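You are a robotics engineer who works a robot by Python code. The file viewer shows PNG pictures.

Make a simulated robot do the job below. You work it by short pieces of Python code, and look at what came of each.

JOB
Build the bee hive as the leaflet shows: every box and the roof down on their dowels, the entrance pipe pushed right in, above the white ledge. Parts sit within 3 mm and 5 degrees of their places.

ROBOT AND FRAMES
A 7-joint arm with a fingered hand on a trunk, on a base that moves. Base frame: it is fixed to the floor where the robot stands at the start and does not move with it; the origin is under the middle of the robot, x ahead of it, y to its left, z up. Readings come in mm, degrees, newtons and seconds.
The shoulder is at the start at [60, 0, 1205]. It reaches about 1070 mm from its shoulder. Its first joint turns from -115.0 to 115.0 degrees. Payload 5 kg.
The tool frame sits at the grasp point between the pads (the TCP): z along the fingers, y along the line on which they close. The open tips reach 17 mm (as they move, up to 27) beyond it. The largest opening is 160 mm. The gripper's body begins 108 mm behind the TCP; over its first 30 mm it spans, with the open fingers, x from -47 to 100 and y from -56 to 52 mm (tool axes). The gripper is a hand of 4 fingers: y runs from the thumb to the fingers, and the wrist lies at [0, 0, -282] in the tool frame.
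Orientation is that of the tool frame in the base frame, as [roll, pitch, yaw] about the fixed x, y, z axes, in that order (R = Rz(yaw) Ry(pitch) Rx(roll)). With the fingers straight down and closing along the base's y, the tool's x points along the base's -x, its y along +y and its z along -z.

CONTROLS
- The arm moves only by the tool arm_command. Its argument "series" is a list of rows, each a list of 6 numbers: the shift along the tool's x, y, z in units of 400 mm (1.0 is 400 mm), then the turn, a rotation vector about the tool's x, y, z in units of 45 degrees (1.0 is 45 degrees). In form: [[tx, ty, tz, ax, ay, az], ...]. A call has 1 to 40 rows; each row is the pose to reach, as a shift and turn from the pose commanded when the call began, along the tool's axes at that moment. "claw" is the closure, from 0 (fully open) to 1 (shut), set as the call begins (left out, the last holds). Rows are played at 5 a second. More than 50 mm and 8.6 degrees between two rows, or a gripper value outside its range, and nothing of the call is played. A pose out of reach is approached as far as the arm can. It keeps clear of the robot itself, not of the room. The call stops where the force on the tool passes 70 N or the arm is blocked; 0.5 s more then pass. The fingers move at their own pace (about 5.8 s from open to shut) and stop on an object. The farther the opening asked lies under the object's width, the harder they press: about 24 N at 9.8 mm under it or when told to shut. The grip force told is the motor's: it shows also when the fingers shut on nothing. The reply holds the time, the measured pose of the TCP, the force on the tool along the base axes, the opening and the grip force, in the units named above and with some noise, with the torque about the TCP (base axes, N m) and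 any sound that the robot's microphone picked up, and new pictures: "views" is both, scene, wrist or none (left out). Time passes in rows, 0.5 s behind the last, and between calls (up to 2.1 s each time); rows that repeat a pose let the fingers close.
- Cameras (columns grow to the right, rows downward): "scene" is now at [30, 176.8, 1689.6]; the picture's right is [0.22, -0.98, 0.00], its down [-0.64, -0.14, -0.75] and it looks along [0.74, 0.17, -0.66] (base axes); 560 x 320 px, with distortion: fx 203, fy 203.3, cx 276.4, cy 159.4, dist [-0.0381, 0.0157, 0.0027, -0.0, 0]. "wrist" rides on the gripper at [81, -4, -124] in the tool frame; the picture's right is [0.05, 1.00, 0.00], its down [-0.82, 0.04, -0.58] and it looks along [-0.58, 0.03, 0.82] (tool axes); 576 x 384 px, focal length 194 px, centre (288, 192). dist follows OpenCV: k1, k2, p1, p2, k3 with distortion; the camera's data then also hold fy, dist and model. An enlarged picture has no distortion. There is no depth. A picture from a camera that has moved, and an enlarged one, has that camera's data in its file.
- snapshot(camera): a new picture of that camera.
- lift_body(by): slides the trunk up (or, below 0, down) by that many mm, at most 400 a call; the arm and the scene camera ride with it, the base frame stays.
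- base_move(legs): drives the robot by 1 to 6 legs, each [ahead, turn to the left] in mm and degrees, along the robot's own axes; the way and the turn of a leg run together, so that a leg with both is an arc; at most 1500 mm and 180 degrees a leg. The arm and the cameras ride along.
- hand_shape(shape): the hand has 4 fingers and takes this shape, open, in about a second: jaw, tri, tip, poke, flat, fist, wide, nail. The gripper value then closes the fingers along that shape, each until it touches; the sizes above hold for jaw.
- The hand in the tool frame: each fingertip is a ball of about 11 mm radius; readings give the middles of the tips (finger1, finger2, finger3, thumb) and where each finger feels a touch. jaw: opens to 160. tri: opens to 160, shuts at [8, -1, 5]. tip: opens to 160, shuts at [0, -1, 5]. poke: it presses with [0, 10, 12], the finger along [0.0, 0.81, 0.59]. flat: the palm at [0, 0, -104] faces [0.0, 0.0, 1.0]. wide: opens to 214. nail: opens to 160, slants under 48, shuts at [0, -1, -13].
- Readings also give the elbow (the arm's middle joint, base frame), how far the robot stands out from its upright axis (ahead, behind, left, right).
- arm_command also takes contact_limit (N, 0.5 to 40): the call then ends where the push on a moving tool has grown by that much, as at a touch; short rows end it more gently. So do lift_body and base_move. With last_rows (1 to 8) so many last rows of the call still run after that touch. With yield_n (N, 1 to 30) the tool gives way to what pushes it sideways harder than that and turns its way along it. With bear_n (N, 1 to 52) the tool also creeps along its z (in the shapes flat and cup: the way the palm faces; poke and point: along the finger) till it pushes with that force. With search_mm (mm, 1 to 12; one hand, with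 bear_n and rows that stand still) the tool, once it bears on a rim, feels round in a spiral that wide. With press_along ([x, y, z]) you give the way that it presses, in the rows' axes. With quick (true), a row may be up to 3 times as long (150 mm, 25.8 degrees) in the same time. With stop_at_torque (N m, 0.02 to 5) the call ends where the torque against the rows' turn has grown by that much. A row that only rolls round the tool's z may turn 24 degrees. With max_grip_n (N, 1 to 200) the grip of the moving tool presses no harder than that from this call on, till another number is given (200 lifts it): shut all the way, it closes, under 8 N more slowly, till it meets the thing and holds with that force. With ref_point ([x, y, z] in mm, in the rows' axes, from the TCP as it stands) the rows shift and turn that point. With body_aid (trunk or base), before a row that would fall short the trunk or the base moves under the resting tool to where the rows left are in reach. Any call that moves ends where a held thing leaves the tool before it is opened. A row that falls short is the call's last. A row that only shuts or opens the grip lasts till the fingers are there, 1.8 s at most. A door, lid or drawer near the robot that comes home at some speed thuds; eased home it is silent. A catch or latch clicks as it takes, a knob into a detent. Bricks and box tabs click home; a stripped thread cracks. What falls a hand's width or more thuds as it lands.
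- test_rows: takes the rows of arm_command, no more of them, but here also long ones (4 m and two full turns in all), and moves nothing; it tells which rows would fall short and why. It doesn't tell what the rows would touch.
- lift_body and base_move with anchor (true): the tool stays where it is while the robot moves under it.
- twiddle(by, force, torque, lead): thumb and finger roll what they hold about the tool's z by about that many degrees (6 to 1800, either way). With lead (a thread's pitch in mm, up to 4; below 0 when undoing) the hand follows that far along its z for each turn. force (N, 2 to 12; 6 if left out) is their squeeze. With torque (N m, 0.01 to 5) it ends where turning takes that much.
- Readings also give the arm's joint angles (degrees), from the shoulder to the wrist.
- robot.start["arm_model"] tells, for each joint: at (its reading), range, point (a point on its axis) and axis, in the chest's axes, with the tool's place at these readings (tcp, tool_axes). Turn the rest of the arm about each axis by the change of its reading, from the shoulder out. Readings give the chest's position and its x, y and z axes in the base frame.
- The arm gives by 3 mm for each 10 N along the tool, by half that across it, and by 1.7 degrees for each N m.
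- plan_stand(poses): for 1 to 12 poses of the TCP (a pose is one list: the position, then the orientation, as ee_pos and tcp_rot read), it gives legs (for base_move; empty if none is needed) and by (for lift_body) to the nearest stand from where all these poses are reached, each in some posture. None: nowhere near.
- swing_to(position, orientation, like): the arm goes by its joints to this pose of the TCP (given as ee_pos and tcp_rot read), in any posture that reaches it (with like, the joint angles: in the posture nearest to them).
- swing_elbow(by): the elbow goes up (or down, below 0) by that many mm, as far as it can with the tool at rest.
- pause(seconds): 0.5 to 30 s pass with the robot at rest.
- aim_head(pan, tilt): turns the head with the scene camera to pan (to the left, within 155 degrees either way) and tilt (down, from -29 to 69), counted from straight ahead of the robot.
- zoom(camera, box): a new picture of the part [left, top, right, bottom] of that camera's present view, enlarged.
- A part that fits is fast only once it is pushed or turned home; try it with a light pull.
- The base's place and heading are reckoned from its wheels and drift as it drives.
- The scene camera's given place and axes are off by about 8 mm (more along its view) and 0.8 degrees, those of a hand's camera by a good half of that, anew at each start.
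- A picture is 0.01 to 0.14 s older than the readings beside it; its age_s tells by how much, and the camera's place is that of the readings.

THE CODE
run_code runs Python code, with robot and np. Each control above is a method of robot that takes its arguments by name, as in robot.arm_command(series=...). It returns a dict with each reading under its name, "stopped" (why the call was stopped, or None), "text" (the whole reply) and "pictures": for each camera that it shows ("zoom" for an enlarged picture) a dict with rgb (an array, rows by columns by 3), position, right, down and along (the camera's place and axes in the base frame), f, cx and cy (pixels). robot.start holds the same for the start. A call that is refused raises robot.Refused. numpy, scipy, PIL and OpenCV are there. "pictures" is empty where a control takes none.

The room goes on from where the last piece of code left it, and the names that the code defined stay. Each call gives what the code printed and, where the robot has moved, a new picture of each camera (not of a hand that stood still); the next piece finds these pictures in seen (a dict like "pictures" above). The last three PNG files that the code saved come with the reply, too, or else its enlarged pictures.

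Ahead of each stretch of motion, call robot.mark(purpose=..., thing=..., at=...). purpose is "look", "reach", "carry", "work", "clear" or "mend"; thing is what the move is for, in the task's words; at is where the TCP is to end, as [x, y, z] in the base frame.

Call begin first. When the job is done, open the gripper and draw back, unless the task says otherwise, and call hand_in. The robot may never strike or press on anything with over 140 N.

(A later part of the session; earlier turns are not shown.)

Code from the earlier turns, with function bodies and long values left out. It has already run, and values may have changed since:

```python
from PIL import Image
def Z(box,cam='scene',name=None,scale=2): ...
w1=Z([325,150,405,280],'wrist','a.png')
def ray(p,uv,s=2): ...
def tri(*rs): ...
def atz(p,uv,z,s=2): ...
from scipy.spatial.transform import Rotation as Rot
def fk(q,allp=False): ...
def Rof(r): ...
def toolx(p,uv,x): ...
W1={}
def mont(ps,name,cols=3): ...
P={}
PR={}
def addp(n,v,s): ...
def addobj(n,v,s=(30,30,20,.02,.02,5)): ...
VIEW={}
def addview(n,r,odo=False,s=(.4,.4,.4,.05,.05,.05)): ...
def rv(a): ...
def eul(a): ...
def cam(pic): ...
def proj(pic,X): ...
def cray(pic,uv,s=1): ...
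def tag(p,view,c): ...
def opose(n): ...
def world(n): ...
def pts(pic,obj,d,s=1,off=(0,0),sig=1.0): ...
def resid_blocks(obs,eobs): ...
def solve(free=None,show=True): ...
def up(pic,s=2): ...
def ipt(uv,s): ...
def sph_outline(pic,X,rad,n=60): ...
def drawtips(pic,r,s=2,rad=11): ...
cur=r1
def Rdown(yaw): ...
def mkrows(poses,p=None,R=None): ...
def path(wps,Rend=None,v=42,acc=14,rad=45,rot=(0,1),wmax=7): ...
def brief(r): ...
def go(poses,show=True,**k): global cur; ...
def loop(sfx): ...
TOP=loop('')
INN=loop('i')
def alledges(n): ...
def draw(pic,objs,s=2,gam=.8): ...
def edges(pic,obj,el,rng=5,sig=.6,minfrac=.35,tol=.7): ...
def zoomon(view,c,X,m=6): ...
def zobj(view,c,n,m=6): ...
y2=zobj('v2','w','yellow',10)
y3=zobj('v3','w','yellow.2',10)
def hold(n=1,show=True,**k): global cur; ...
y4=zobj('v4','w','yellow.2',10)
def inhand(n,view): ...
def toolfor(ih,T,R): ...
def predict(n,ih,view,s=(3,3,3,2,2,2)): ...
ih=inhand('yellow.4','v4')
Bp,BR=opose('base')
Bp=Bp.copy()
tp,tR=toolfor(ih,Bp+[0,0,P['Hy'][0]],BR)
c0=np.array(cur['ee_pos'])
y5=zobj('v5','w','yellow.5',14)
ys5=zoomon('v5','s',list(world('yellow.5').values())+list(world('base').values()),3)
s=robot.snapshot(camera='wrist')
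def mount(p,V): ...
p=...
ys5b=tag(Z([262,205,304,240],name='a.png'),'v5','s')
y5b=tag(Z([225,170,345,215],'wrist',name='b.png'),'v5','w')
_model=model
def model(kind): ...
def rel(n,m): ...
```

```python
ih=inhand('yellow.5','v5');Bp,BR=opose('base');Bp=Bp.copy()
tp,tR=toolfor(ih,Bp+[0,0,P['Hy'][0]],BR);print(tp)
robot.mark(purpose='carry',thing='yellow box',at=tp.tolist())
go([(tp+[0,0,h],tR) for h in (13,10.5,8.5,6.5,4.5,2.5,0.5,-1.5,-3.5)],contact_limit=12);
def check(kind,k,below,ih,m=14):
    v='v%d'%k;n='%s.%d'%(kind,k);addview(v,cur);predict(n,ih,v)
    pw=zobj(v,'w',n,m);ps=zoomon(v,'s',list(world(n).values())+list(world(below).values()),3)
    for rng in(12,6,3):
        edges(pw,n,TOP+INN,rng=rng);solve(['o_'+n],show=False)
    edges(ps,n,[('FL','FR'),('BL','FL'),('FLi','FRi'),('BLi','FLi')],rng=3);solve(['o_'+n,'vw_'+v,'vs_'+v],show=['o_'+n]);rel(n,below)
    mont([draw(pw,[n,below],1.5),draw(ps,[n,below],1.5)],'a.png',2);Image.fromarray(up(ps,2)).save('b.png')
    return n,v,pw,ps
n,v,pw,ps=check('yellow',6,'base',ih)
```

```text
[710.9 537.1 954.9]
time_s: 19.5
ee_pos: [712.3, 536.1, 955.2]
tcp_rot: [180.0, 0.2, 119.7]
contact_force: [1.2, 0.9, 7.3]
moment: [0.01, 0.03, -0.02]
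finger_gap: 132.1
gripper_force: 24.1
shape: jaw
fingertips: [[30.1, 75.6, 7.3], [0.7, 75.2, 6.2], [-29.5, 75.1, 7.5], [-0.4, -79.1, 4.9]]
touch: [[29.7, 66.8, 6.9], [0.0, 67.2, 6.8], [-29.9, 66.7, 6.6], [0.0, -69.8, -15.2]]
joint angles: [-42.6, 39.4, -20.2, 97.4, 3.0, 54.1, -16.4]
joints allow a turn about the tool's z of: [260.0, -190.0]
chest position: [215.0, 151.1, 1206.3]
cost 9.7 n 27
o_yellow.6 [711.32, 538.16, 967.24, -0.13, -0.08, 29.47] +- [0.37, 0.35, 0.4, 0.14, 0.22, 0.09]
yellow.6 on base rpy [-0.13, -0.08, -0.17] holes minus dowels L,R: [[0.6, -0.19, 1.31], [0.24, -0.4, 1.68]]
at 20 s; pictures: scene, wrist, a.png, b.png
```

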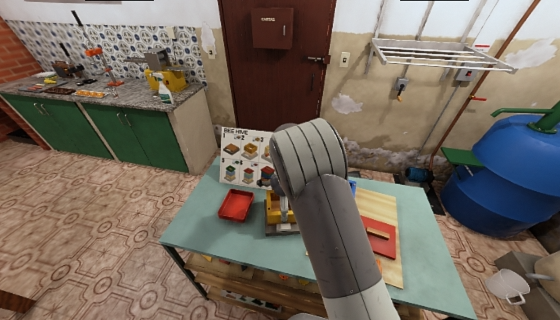

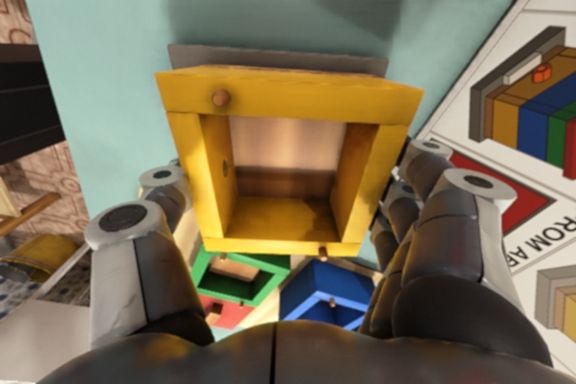

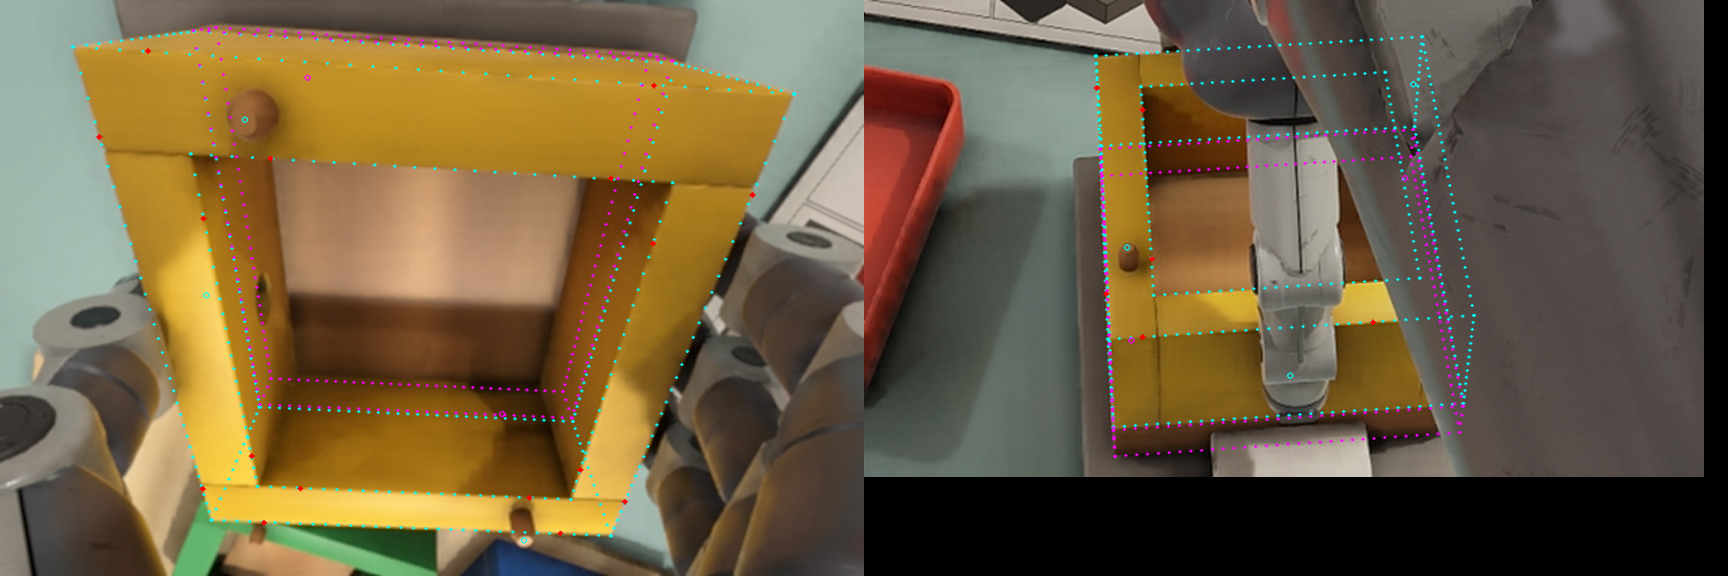

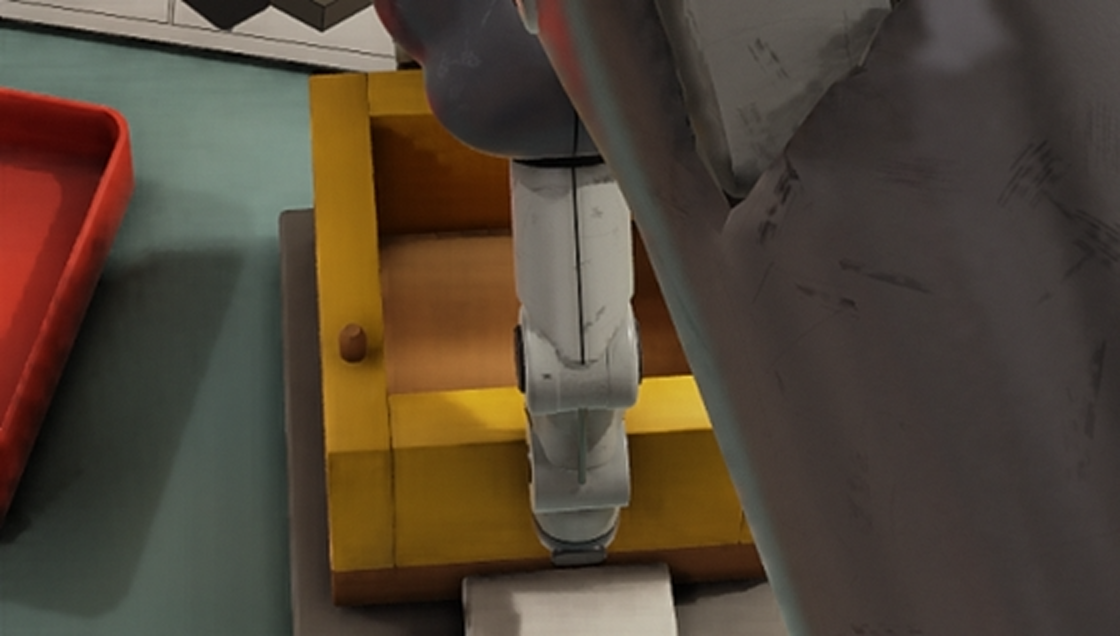

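```python
ih=inhand(n,v)
robot.mark(purpose='work',thing='yellow box',at=(tp-[0,0,1]).tolist())
hold(4,bear_n=25)
n,v,pw,ps=check('yellow',7,'base',ih)
Z([262,212,304,240],name='c.png');
```

```text
time_s: 20.5
ee_pos: [713.0, 537.1, 954.1]
tcp_rot: [179.8, 0.2, 119.7]
contact_force: [-0.8, 1.4, 22.8]
mean force: [-0.28, 0.68, 17.65]
moment: [-0.09, 0.15, -0.01]
finger_gap: 131.4
gripper_force: 23.7
shape: jaw
fingertips: [[30.1, 75.6, 7.3], [0.7, 75.2, 6.2], [-29.5, 75.1, 7.5], [0.2, -78.9, 4.0]]
touch: [[30.3, 66.0, 7.5], [-0.3, 66.9, 7.3], [-29.8, 66.6, 7.2], [0.0, -68.3, -16.0]]
joint angles: [-42.4, 39.6, -20.0, 97.2, 3.1, 53.9, -16.4]
joints allow a turn about the tool's z of: [260.0, -190.0]
chest position: [215.5, 151.7, 1205.8]
cost 18.7 n 29
o_yellow.7 [710.65, 538.45, 967.28, -0.15, 0.03, 29.39] +- [0.36, 0.35, 0.4, 0.13, 0.22, 0.1]
yellow.7 on base rpy [-0.15, 0.03, -0.26] holes minus dowels L,R: [[0.13, 0.42, 1.4], [-0.4, 0.11, 1.67]]
at 21 s; pictures: scene, wrist, a.png, b.png, c.png
```

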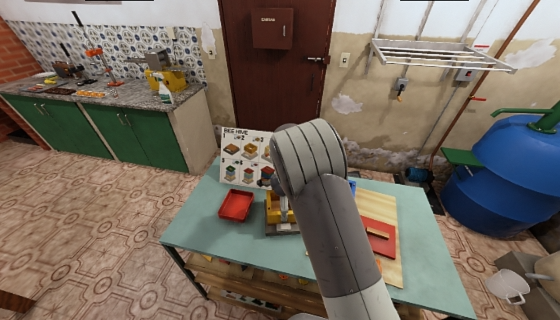

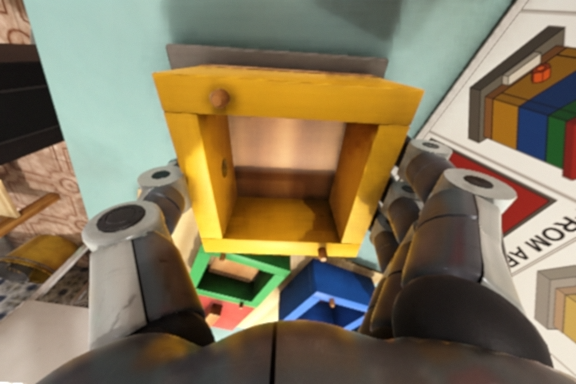

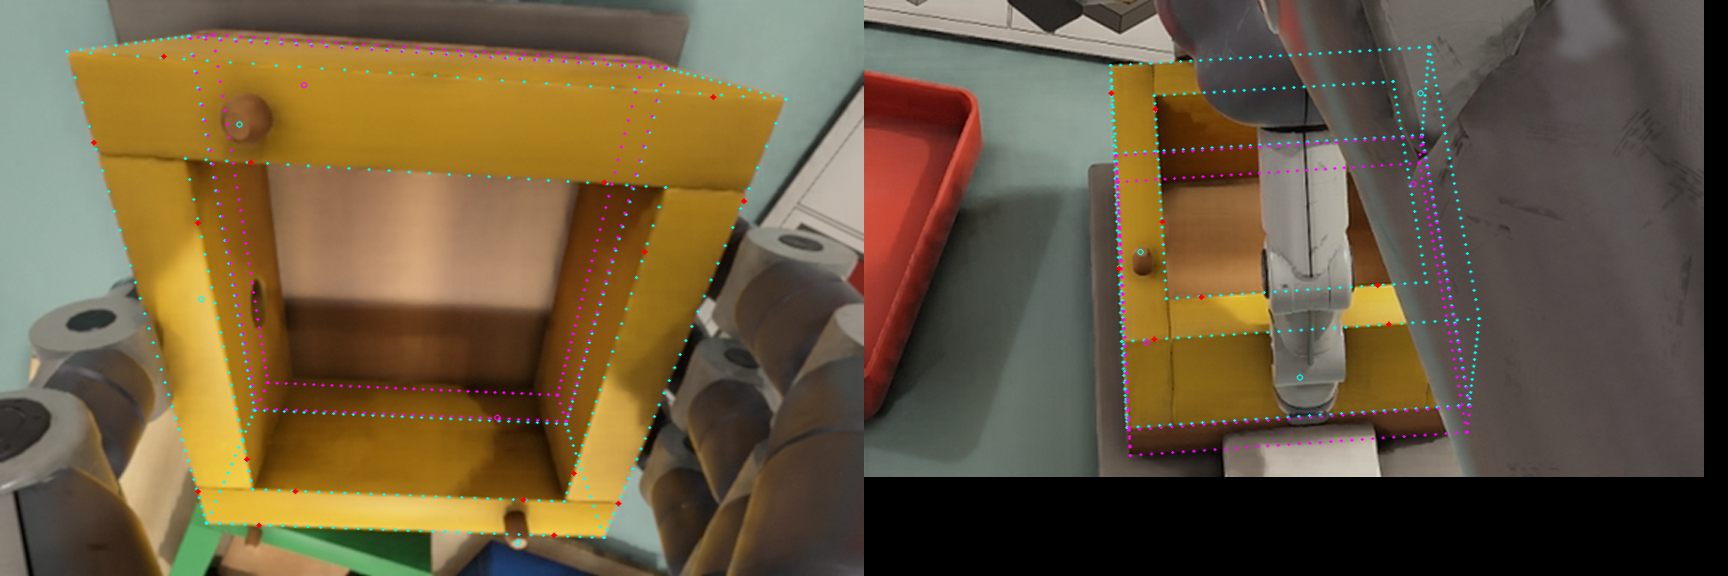

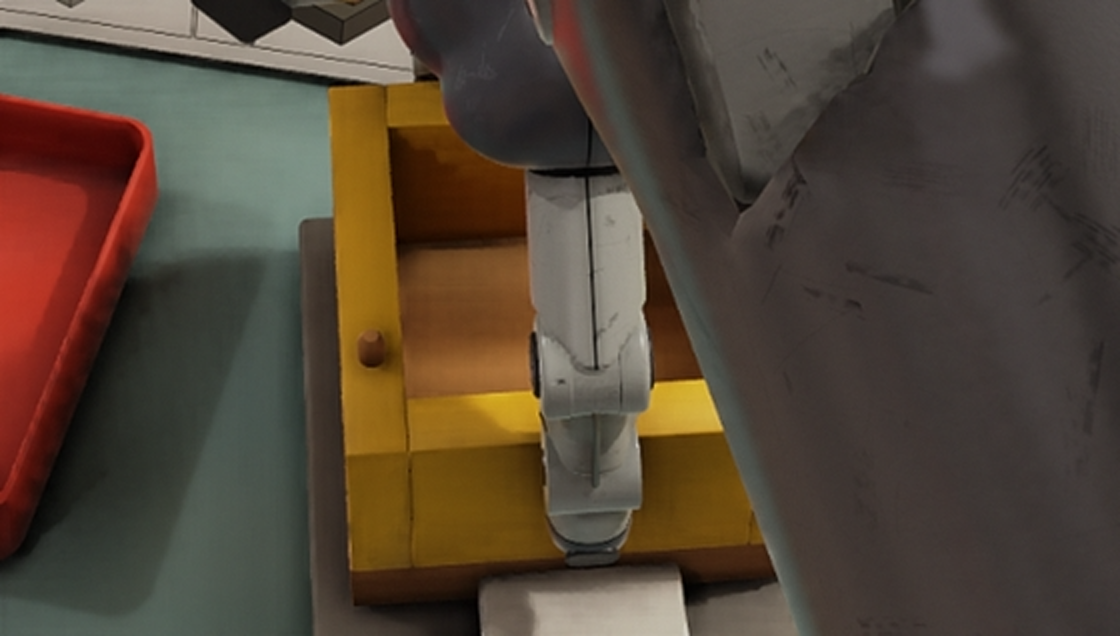

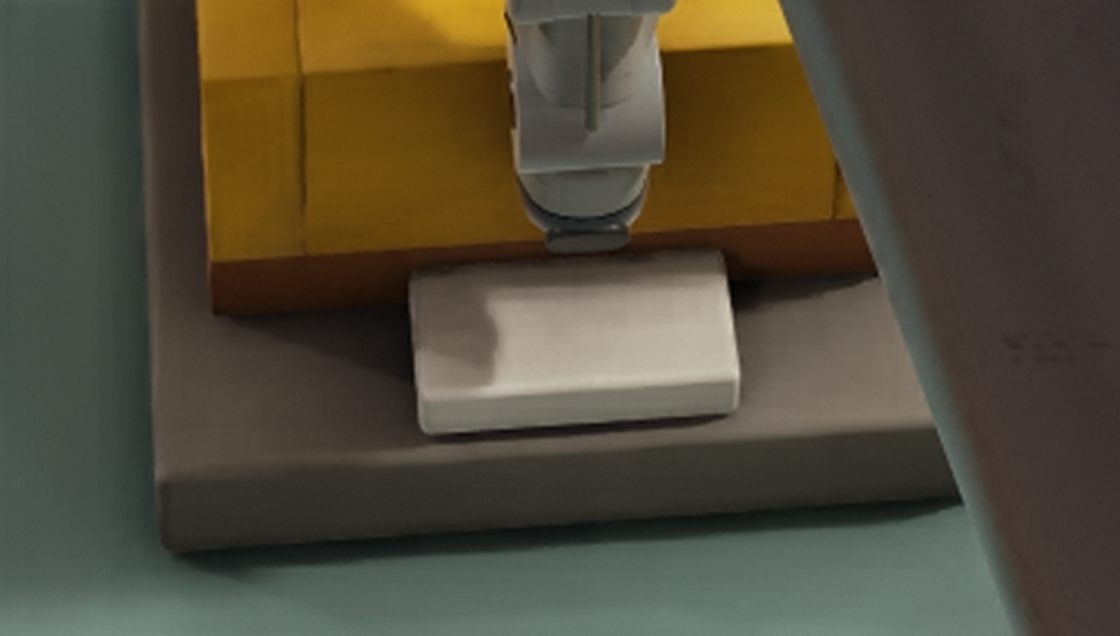

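```python
y7b=tag(Z([222,170,342,215],'wrist'),'v7','w');y7c=tag(Z([150,40,260,100],'wrist'),'v7','w');y7d=tag(Z([330,45,430,105],'wrist'),'v7','w');s7=tag(Z([262,218,280,232]),'v7','s')
def bright(p,s=1.5,g=.65): return (255*(up(p,s)/255.)**g).astype(np.uint8)
mont([bright(p) for p in (y7b,y7c,y7d,s7)],'a.png',2)
```

```text
at 21 s; pictures: a.png
```

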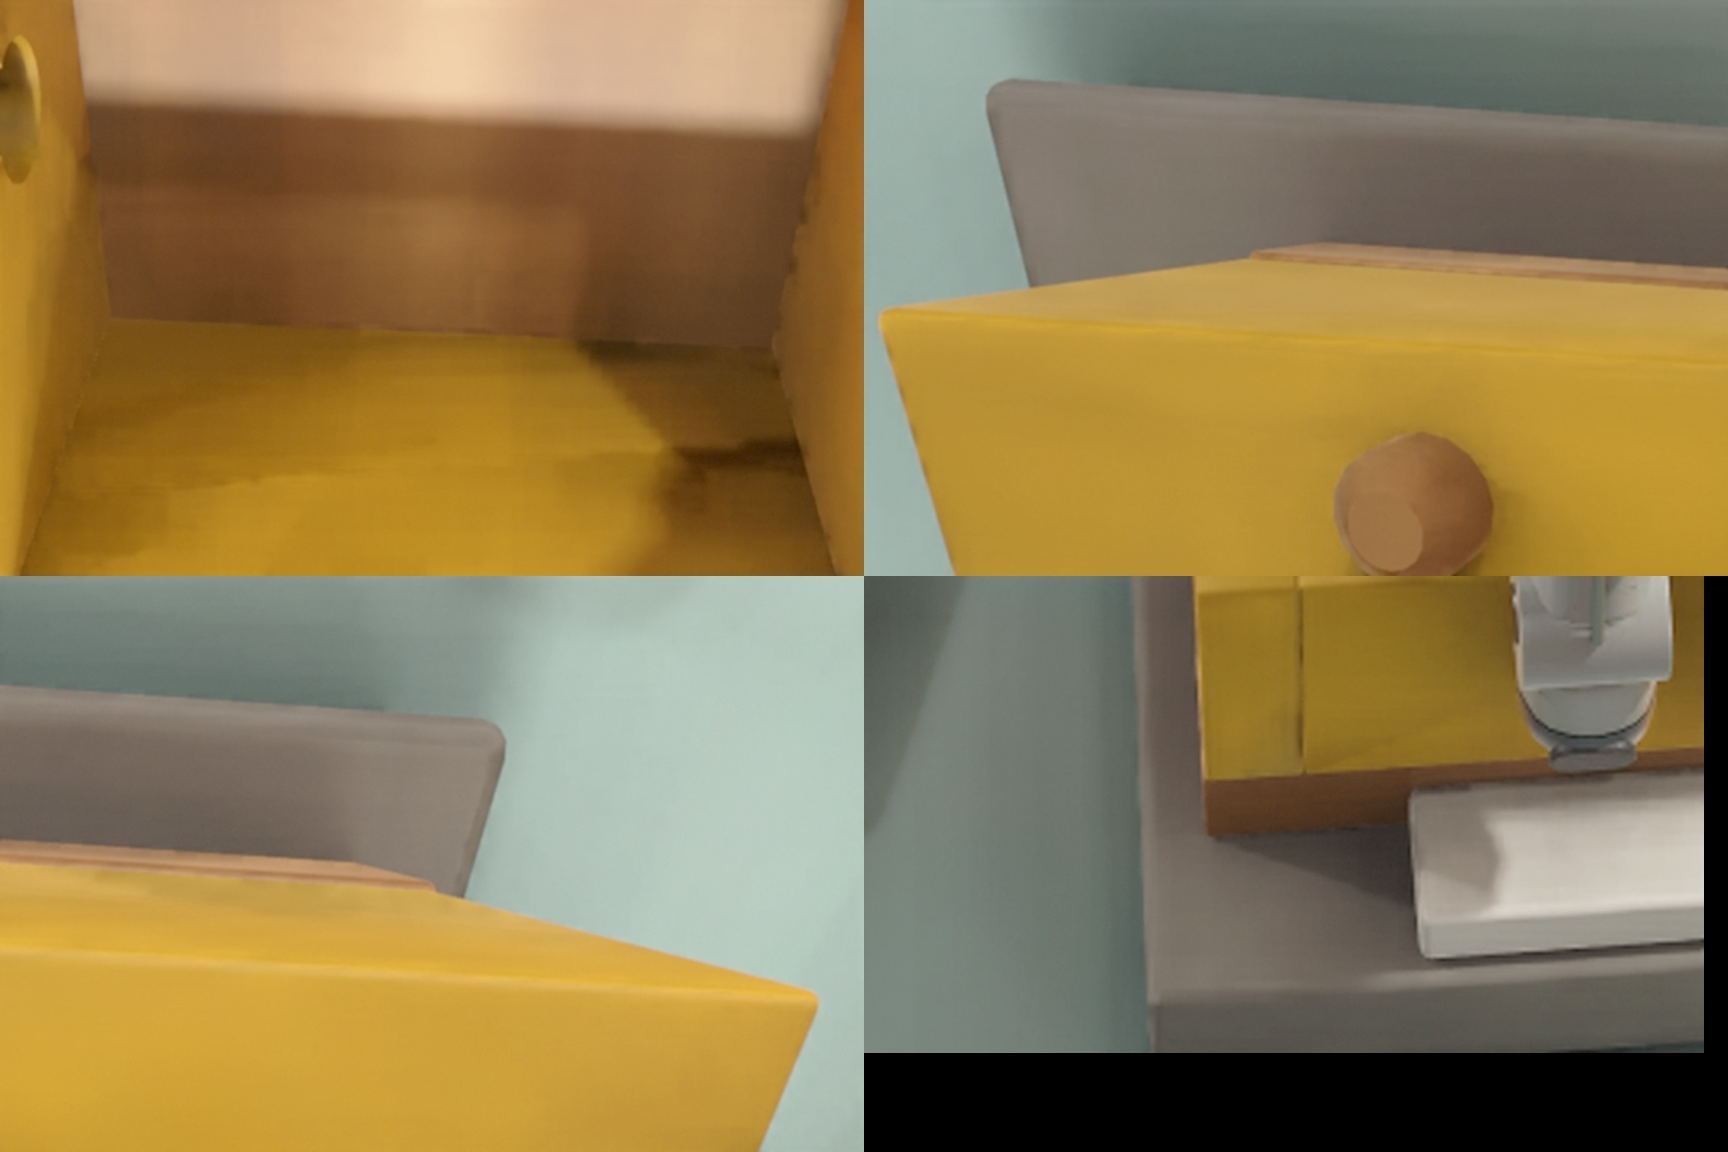

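```python
def step(dl,show=True,**k):
    global cur
    R=Rof(cur)
    cur=robot.arm_command(series=[[float(x) for x in np.r_[R.T@np.array(d,float)/400,0,0,0]] for d in dl],**k)
    if show: brief(cur)
ih=inhand(n,v)
robot.mark(purpose='work',thing='yellow box',at=(tp+[0,0,1]).tolist())
step([[0,0,4],[0,0,8],[0,0,11],[0,0,11],[0,0,11]])
n,v,pw,ps=check('yellow',8,'base',ih)
```

```text
time_s: 21.6
ee_pos: [712.0, 537.4, 954.9]
tcp_rot: [179.9, 0.2, 119.7]
contact_force: [2.9, 0.4, -0.6]
mean force: [1.13, 1.07, -0.13]
moment: [0.12, -0.09, -0.04]
finger_gap: 131.4
gripper_force: 24.0
shape: jaw
fingertips: [[30.1, 75.6, 7.3], [0.7, 75.2, 6.2], [-29.5, 75.1, 7.5], [-0.1, -78.7, 5.5]]
touch: [[30.4, 67.1, 7.2], [0.0, 66.4, 6.7], [-30.1, 67.0, 6.6], [0.4, -68.9, -14.6]]
joint angles: [-42.6, 39.3, -20.1, 97.5, 2.9, 53.9, -16.2]
joints allow a turn about the tool's z of: [260.0, -190.0]
chest position: [216.3, 153.8, 1205.4]
cost 9.3 n 25
o_yellow.8 [710.92, 538.67, 968.23, -0.15, 0.1, 29.42] +- [0.42, 0.37, 0.42, 0.14, 0.24, 0.1]
yellow.8 on base rpy [-0.15, 0.1, -0.22] holes minus dowels L,R: [[0.37, 0.46, 2.4], [-0.09, 0.19, 2.58]]
at 22 s; pictures: scene, wrist, a.png, b.png
```

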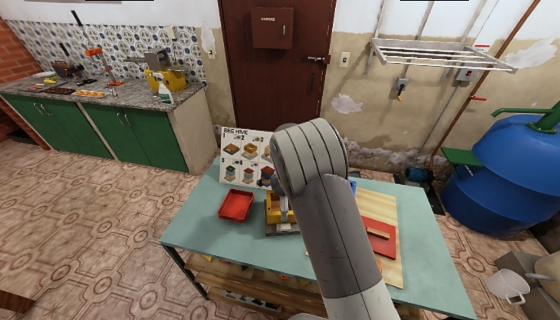

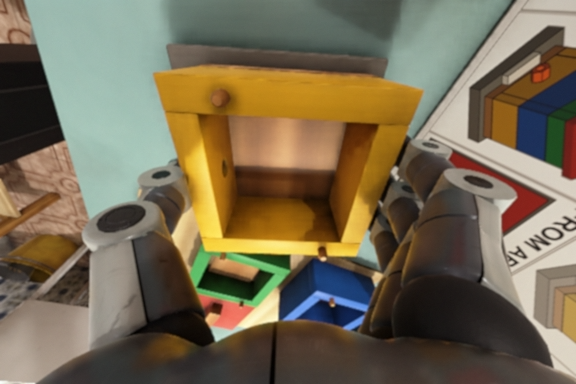

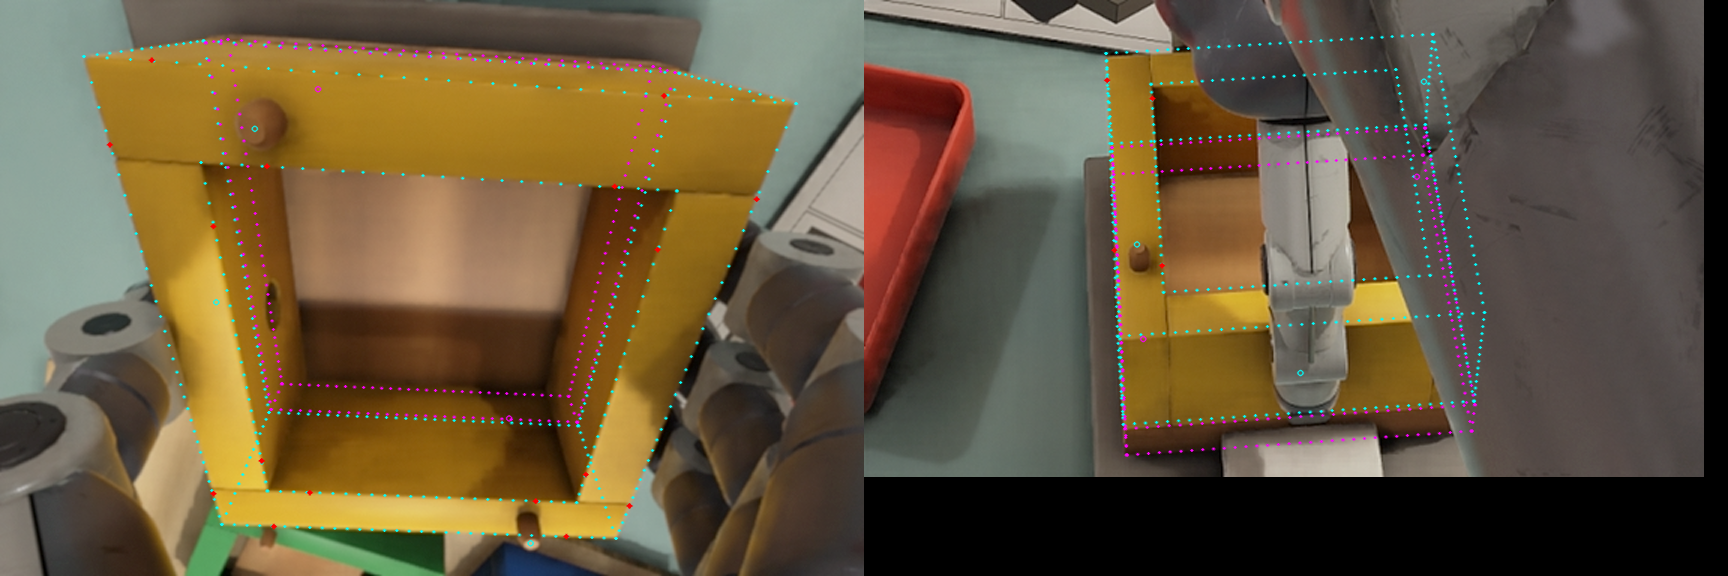

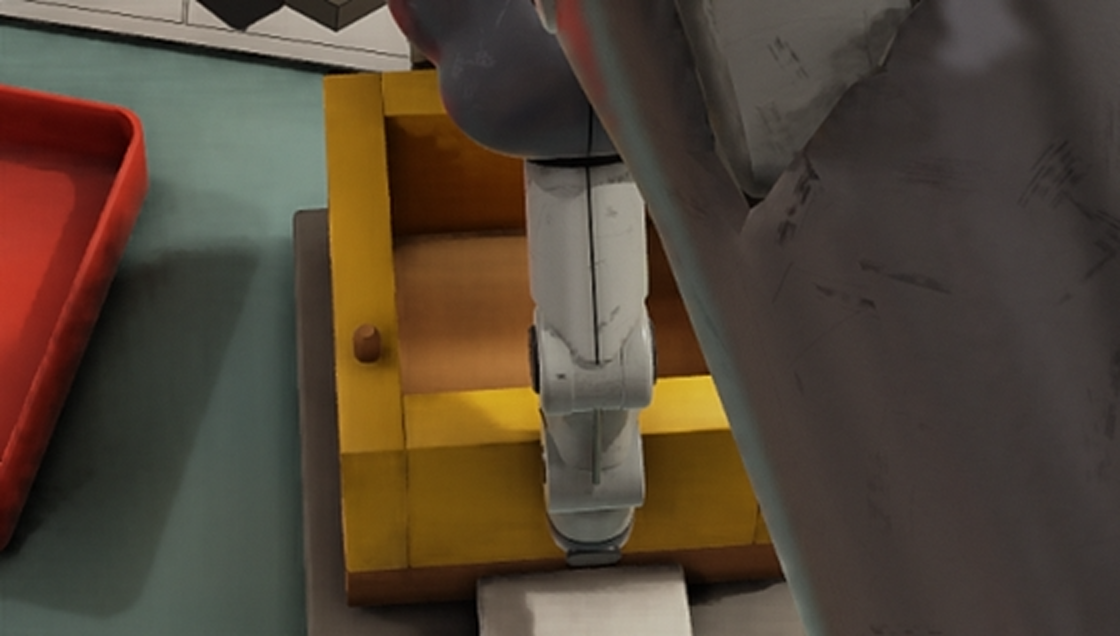

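```python
step([[0,0,3.3],[0,0,3.3],[0,0,3.3]])
s9=Z([262,218,280,232]);mont([bright(s7),bright(s9)],'a.png',2)
```

```text
time_s: 22.3
ee_pos: [712.0, 537.7, 956.5]
tcp_rot: [179.9, 0.3, 119.7]
contact_force: [3.7, 1.5, -3.8]
mean force: [2.73, 1.43, -3.54]
moment: [0.09, -0.16, -0.03]
finger_gap: 131.4
gripper_force: 24.2
shape: jaw
fingertips: [[30.1, 75.6, 7.3], [0.7, 75.2, 6.2], [-29.5, 75.1, 7.5], [-0.1, -78.7, 5.5]]
touch: [[29.8, 66.6, 6.6], [0.3, 66.6, 7.2], [-30.1, 67.8, 7.1], [0.4, -68.6, -15.1]]
joint angles: [-42.7, 39.1, -20.2, 97.5, 2.7, 54.1, -16.1]
joints allow a turn about the tool's z of: [260.0, -190.0]
chest position: [216.6, 154.1, 1205.5]
at 22 s; pictures: scene, wrist, a.png
```

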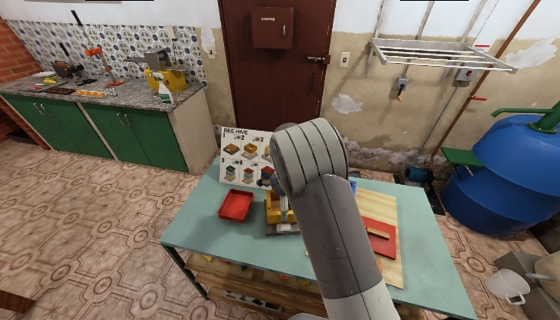

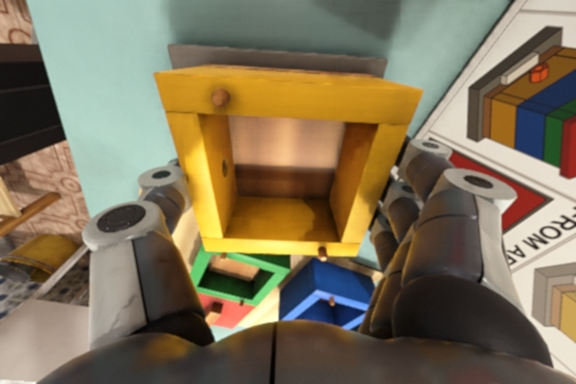

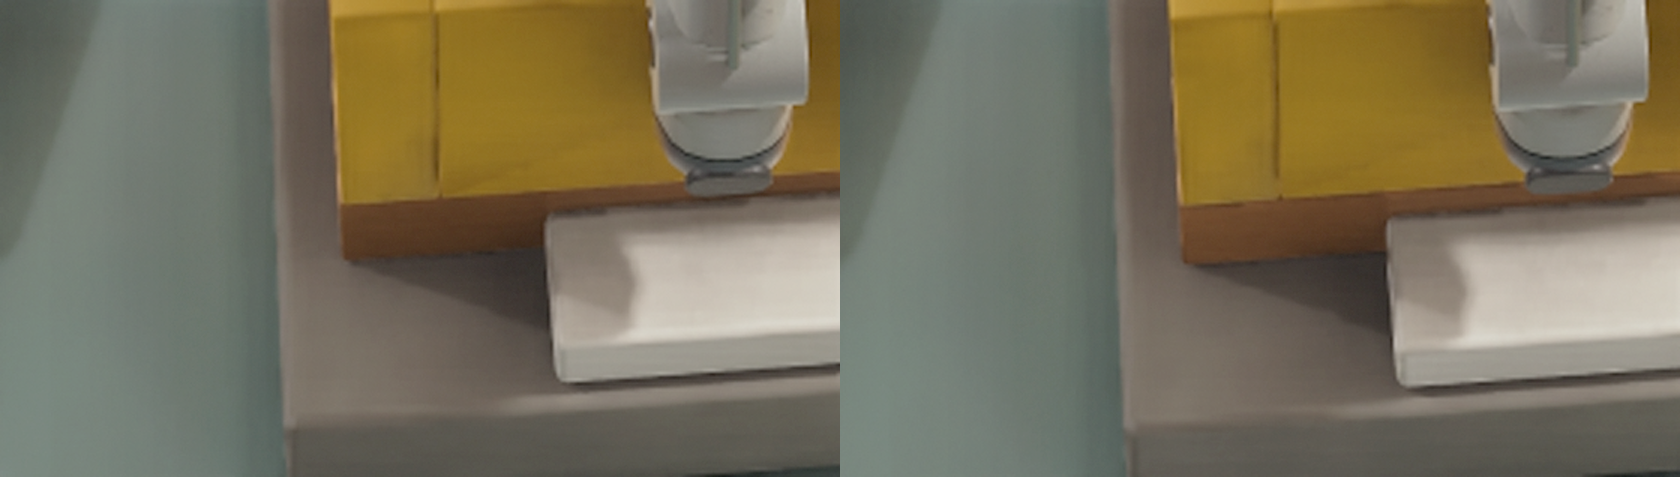

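```python
step([[0,0,3],[0,0,3],[0,0,3]])
s10=Z([262,218,280,232]);mont([bright(s9),bright(s10)],'a.png',2)
```

```text
time_s: 23.0
ee_pos: [711.3, 538.3, 959.5]
tcp_rot: [179.9, 0.3, 119.7]
contact_force: [2.3, 1.2, -4.2]
mean force: [2.42, 1.23, -3.57]
moment: [0.09, -0.15, 0.02]
finger_gap: 131.4
gripper_force: 23.7
shape: jaw
fingertips: [[30.1, 75.6, 7.3], [0.7, 75.2, 6.2], [-29.5, 75.1, 7.5], [-0.1, -78.7, 5.5]]
touch: [[29.8, 67.0, 6.6], [0.3, 66.8, 7.1], [-29.2, 67.4, 6.8], [-0.5, -69.4, -15.3]]
joint angles: [-42.7, 38.7, -20.3, 97.5, 2.5, 54.5, -16.1]
joints allow a turn about the tool's z of: [260.0, -190.0]
chest position: [216.6, 154.1, 1205.5]
at 23 s; pictures: scene, wrist, a.png
```

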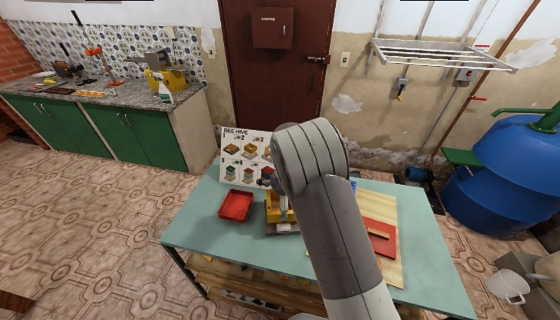

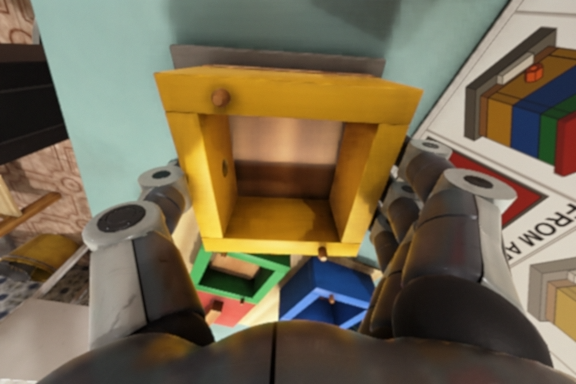

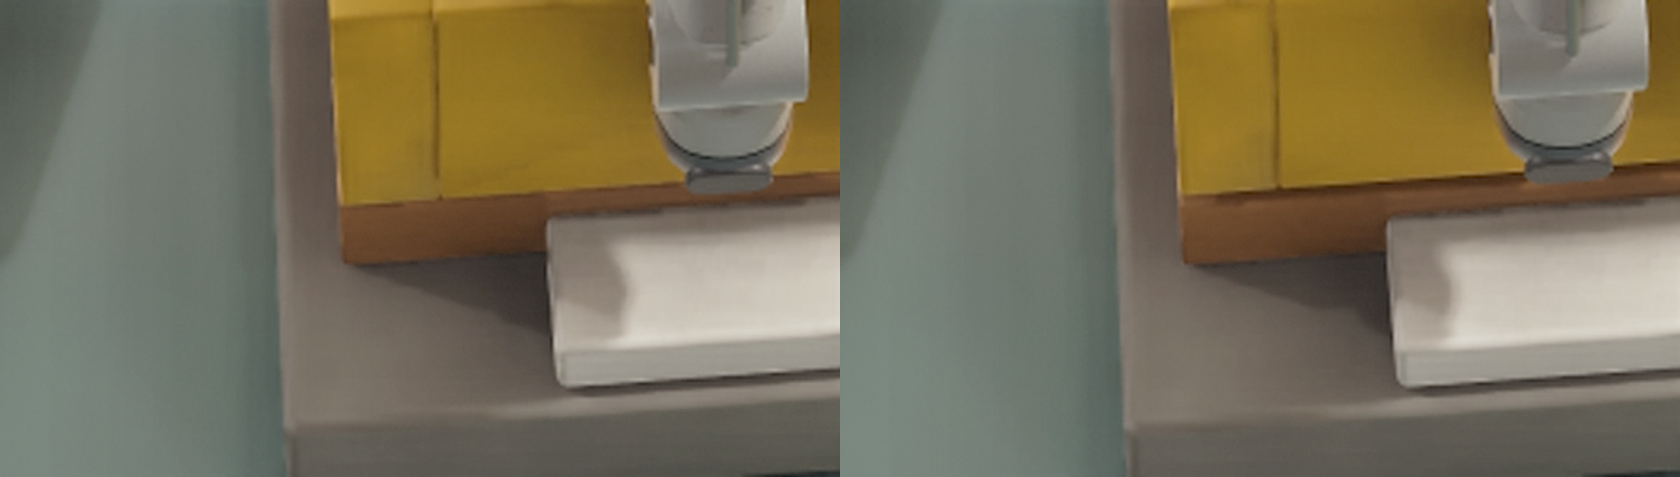

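```python
robot.mark(purpose='work',thing='yellow box',at=[711.5,537.3,954.5])
step([[0.3,0.1,5],[0.3,0.1,9],[0.3,0.1,9],[0.3,0.1,5],[0.3,0.1,2],[0.3,0.1,-1],[0.3,0.1,-3.2],[0.3,0.1,-3.2],[0.3,0.1,-3.2]])
s11=Z([262,218,280,232]);y11=Z([222,170,342,215],'wrist');mont([bright(s7),bright(s11),bright(y7b),bright(y11)],'a.png',2)
```

```text
time_s: 24.9
ee_pos: [711.4, 538.6, 958.0]
tcp_rot: [-179.9, 0.3, 119.6]
contact_force: [2.0, 1.1, -1.7]
mean force: [1.65, 0.92, -1.85]
moment: [0.07, -0.09, 0.01]
finger_gap: 131.4
gripper_force: 23.9
shape: jaw
fingertips: [[30.1, 75.6, 7.3], [0.7, 75.2, 6.2], [-29.5, 75.1, 7.5], [-0.1, -78.7, 5.5]]
touch: [[30.4, 66.8, 7.0], [0.2, 67.6, 7.2], [-30.5, 66.9, 7.2], [0.1, -69.1, -15.3]]
joint angles: [-42.5, 39.0, -20.0, 97.4, 2.5, 54.3, -16.1]
joints allow a turn about the tool's z of: [260.0, -190.0]
chest position: [216.4, 153.9, 1205.5]
at 25 s; pictures: scene, wrist, a.png
```

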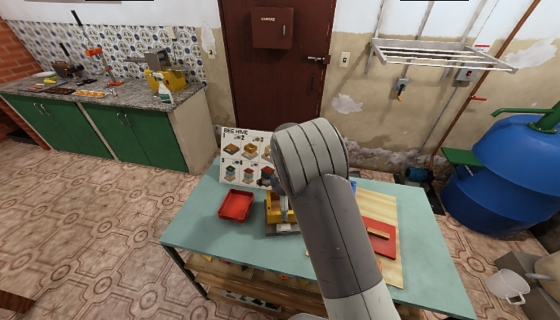

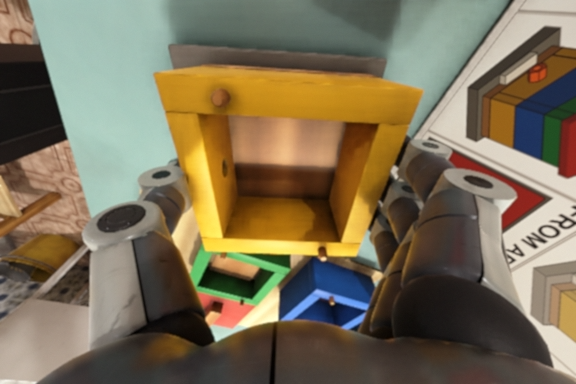

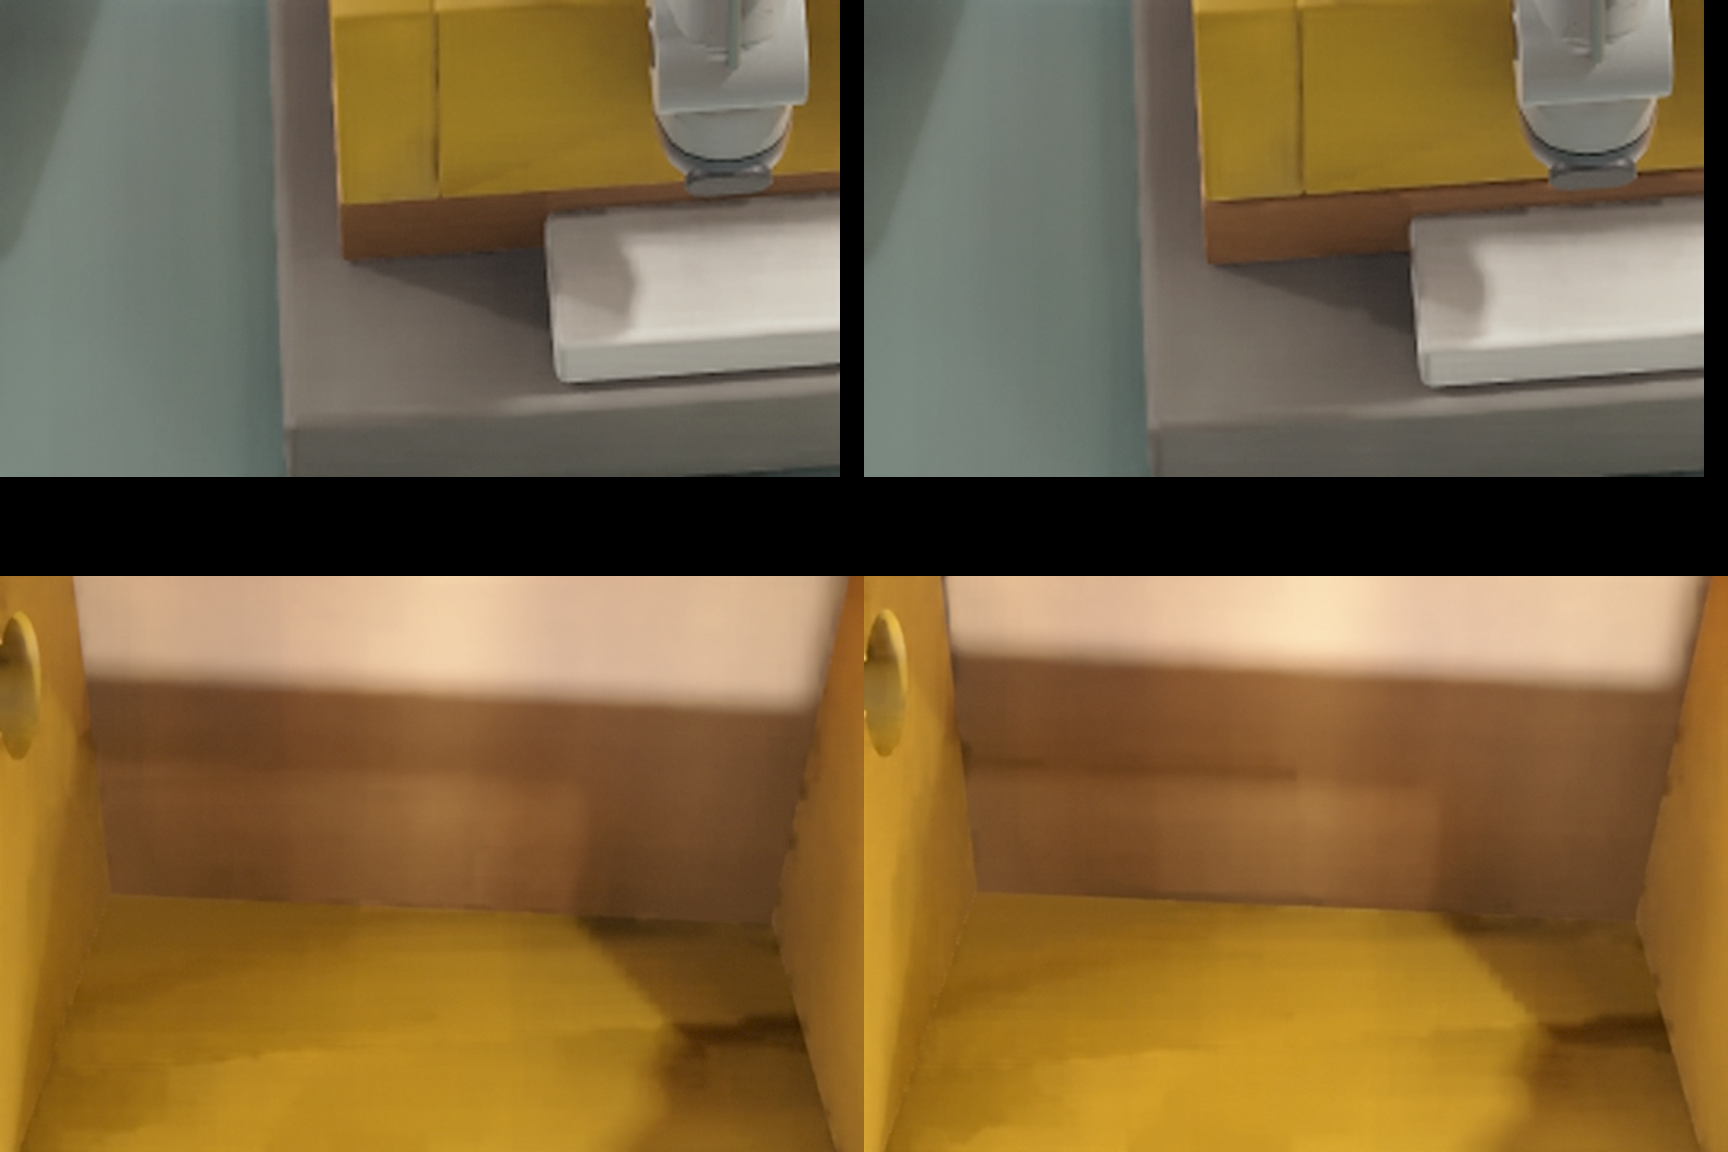

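```python
step([[0,0,-3],[0,0,-6],[0,0,-6],[0,0,-6]],bear_n=30)
s12=Z([262,218,280,232]);mont([bright(s7),bright(s12)],'a.png',2)
```

```text
time_s: 25.9
ee_pos: [712.5, 537.9, 954.5]
tcp_rot: [179.8, 0.1, 119.8]
contact_force: [0.0, 0.2, 26.8]
mean force: [0.12, 0.22, 26.62]
moment: [-0.04, 0.11, -0.02]
finger_gap: 131.0
gripper_force: 24.2
shape: jaw
fingertips: [[30.1, 75.6, 7.3], [0.7, 75.2, 6.2], [-29.5, 75.1, 7.5], [0.7, -78.5, 4.0]]
touch: [[29.9, 67.2, 7.3], [-0.2, 67.0, 6.6], [-30.1, 67.2, 6.9], [0.1, -69.6, -16.1]]
joint angles: [-42.2, 39.7, -19.7, 97.1, 2.8, 53.9, -16.1]
joints allow a turn about the tool's z of: [250.0, -190.0]
chest position: [214.7, 151.6, 1205.2]
at 26 s; pictures: scene, wrist, a.png
```

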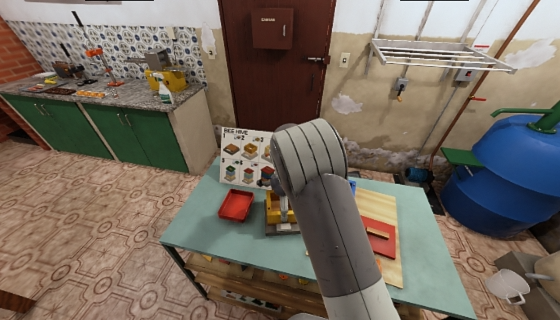

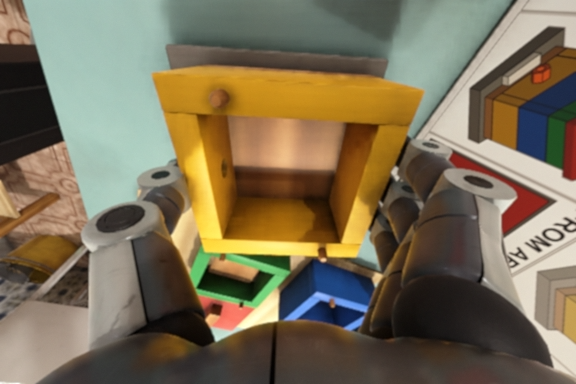

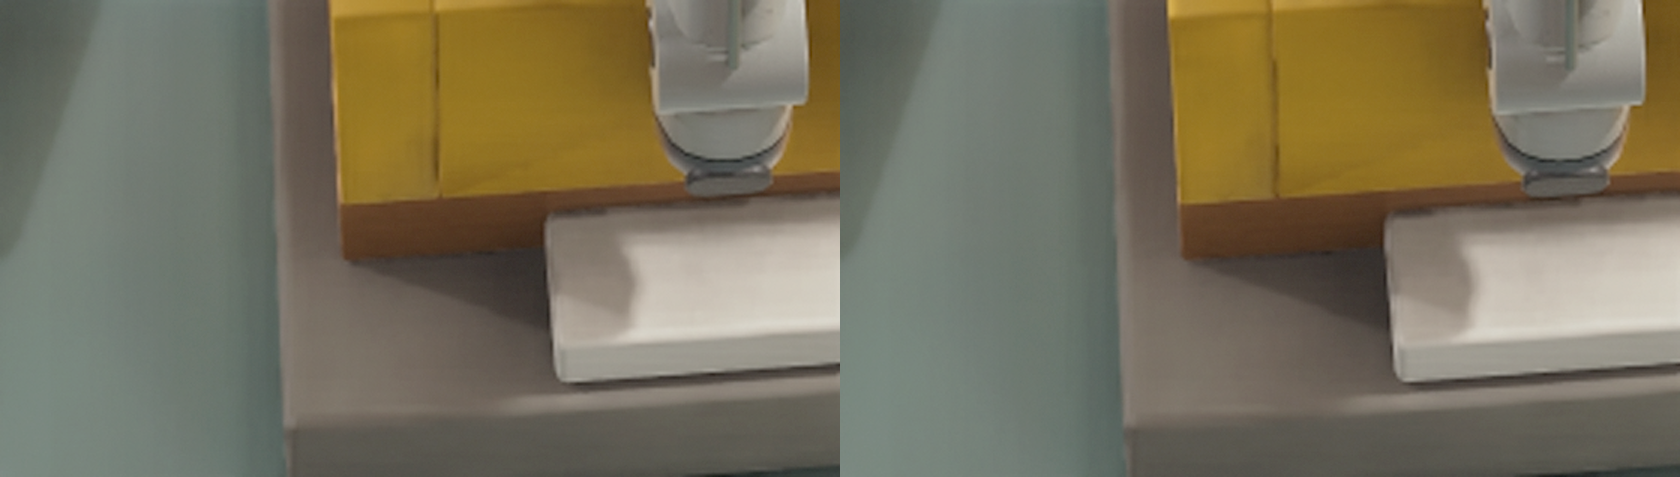

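```python
c0=np.array(cur['ee_pos']);R_=Rof(cur)
robot.mark(purpose='clear',thing='yellow box',at=[625,420,1025])
pre=[(c0+[0,0,h],R_) for h in (7,11,12,13)]
pp_=[(q+[0,0,13],Q) for q,Q in path([c0+[0,0,68],[625,420,1025]],Rdown(-18),v=30,acc=9,rad=30,rot=(.22,1),wmax=8)]
go(pre+pp_,claw=0.0)
robot.mark(purpose='reach',thing='entrance pipe',at=[632,110,884])
cur=robot.hand_shape(shape='tip');brief(cur)
addview('v13',cur)
```

```text
time_s: 29.1
ee_pos: [623.4, 419.4, 1024.3]
tcp_rot: [-179.6, 0.1, 162.2]
contact_force: [-0.2, 0.1, -0.9]
moment: [0.02, 0.01, 0.0]
finger_gap: 159.5
gripper_force: 0.1
shape: jaw
fingertips: [[29.5, 90.6, 5.6], [-0.6, 89.5, 5.7], [-29.3, 90.2, 5.7], [0.4, -93.1, 3.6]]
joint angles: [-35.6, 15.1, -13.7, 122.6, -8.5, 50.1, -53.3]
joints allow a turn about the tool's z of: [340.0, -130.0]
chest position: [215.1, 152.4, 1205.7]
time_s: 30.0
ee_pos: [623.2, 419.5, 1024.3]
tcp_rot: [-179.5, 0.1, 162.0]
contact_force: [0.6, 0.1, -0.6]
moment: [0.03, -0.05, 0.01]
finger_gap: 159.3
gripper_force: 0.0
shape: tip
fingertips: [[30.5, 122.1, -13.2], [-0.6, 89.5, 5.7], [-29.6, 120.3, -11.0], [0.4, -93.1, 3.6]]
joint angles: [-35.6, 15.2, -13.7, 122.5, -8.5, 50.3, -53.2]
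chest position: [214.8, 152.4, 1205.7]
at 30 s; pictures: scene, wrist
```

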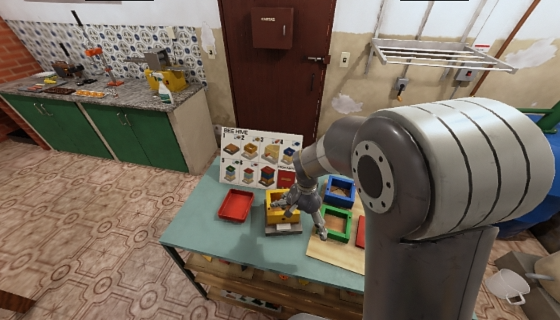

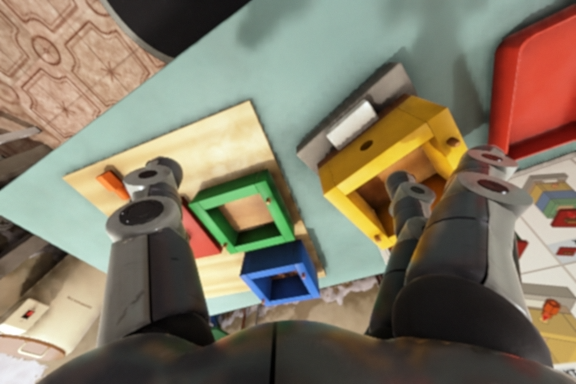

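```python
addobj('yellow.h',P['o_yellow.7'],(3,3,3,.02,.02,1));PR['o_yellow.h'][0][3:5]=0
yh=zobj('v13','w','yellow.h',8);g13=zobj('v13','w','green');b13=zobj('v13','w','blue');hh=zoomon('v13','w',[world('yellow.h')['hole']],16);yhs=zobj('v13','s','yellow.h',4)
for rng in(7,3):
    print(edges(yh,'yellow.h',TOP+INN+[('FLb','FRb')],rng=rng));edges(g13,'green',TOP+INN,rng=rng);edges(b13,'blue',TOP+INN,rng=rng);print(edges(yhs,'yellow.h',TOP+INN+[('FLb','FRb')],rng=3))
    solve(['o_yellow.h','vw_v13','vs_v13'])
mont([draw(yh,['yellow.h','base'],1.5),draw(hh,['yellow.h'],1.5),draw(g13,['green'],1.5),draw(yhs,['yellow.h','base'],1.5)],'a.png',2)
```

```text
[('FL', 'FR'), ('FR', 'BR'), ('BL', 'FL'), ('FLi', 'FRi'), ('FRi', 'BRi'), ('FLb', 'FRb')]
[('FL', 'FR'), ('BR', 'BL'), ('BL', 'FL'), ('FLi', 'FRi'), ('BRi', 'BLi'), ('BLi', 'FLi'), ('FLb', 'FRb')]
cost 24.2 n 63
o_yellow.h [710.06, 537.61, 967.36, 0.0, 0.0, 29.59] +- [0.29, 0.22, 0.39, 0.02, 0.02, 0.1]
[('FL', 'FR'), ('FR', 'BR'), ('BL', 'FL'), ('FLi', 'FRi'), ('FRi', 'BRi'), ('BLi', 'FLi'), ('FLb', 'FRb')]
[('FL', 'FR'), ('BR', 'BL'), ('BL', 'FL'), ('FLi', 'FRi'), ('BRi', 'BLi'), ('BLi', 'FLi'), ('FLb', 'FRb')]
cost 29.1 n 65
o_yellow.h [710.14, 537.59, 967.24, -0.0, 0.0, 29.49] +- [0.28, 0.22, 0.39, 0.02, 0.02, 0.1]
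at 30 s; pictures: a.png
```

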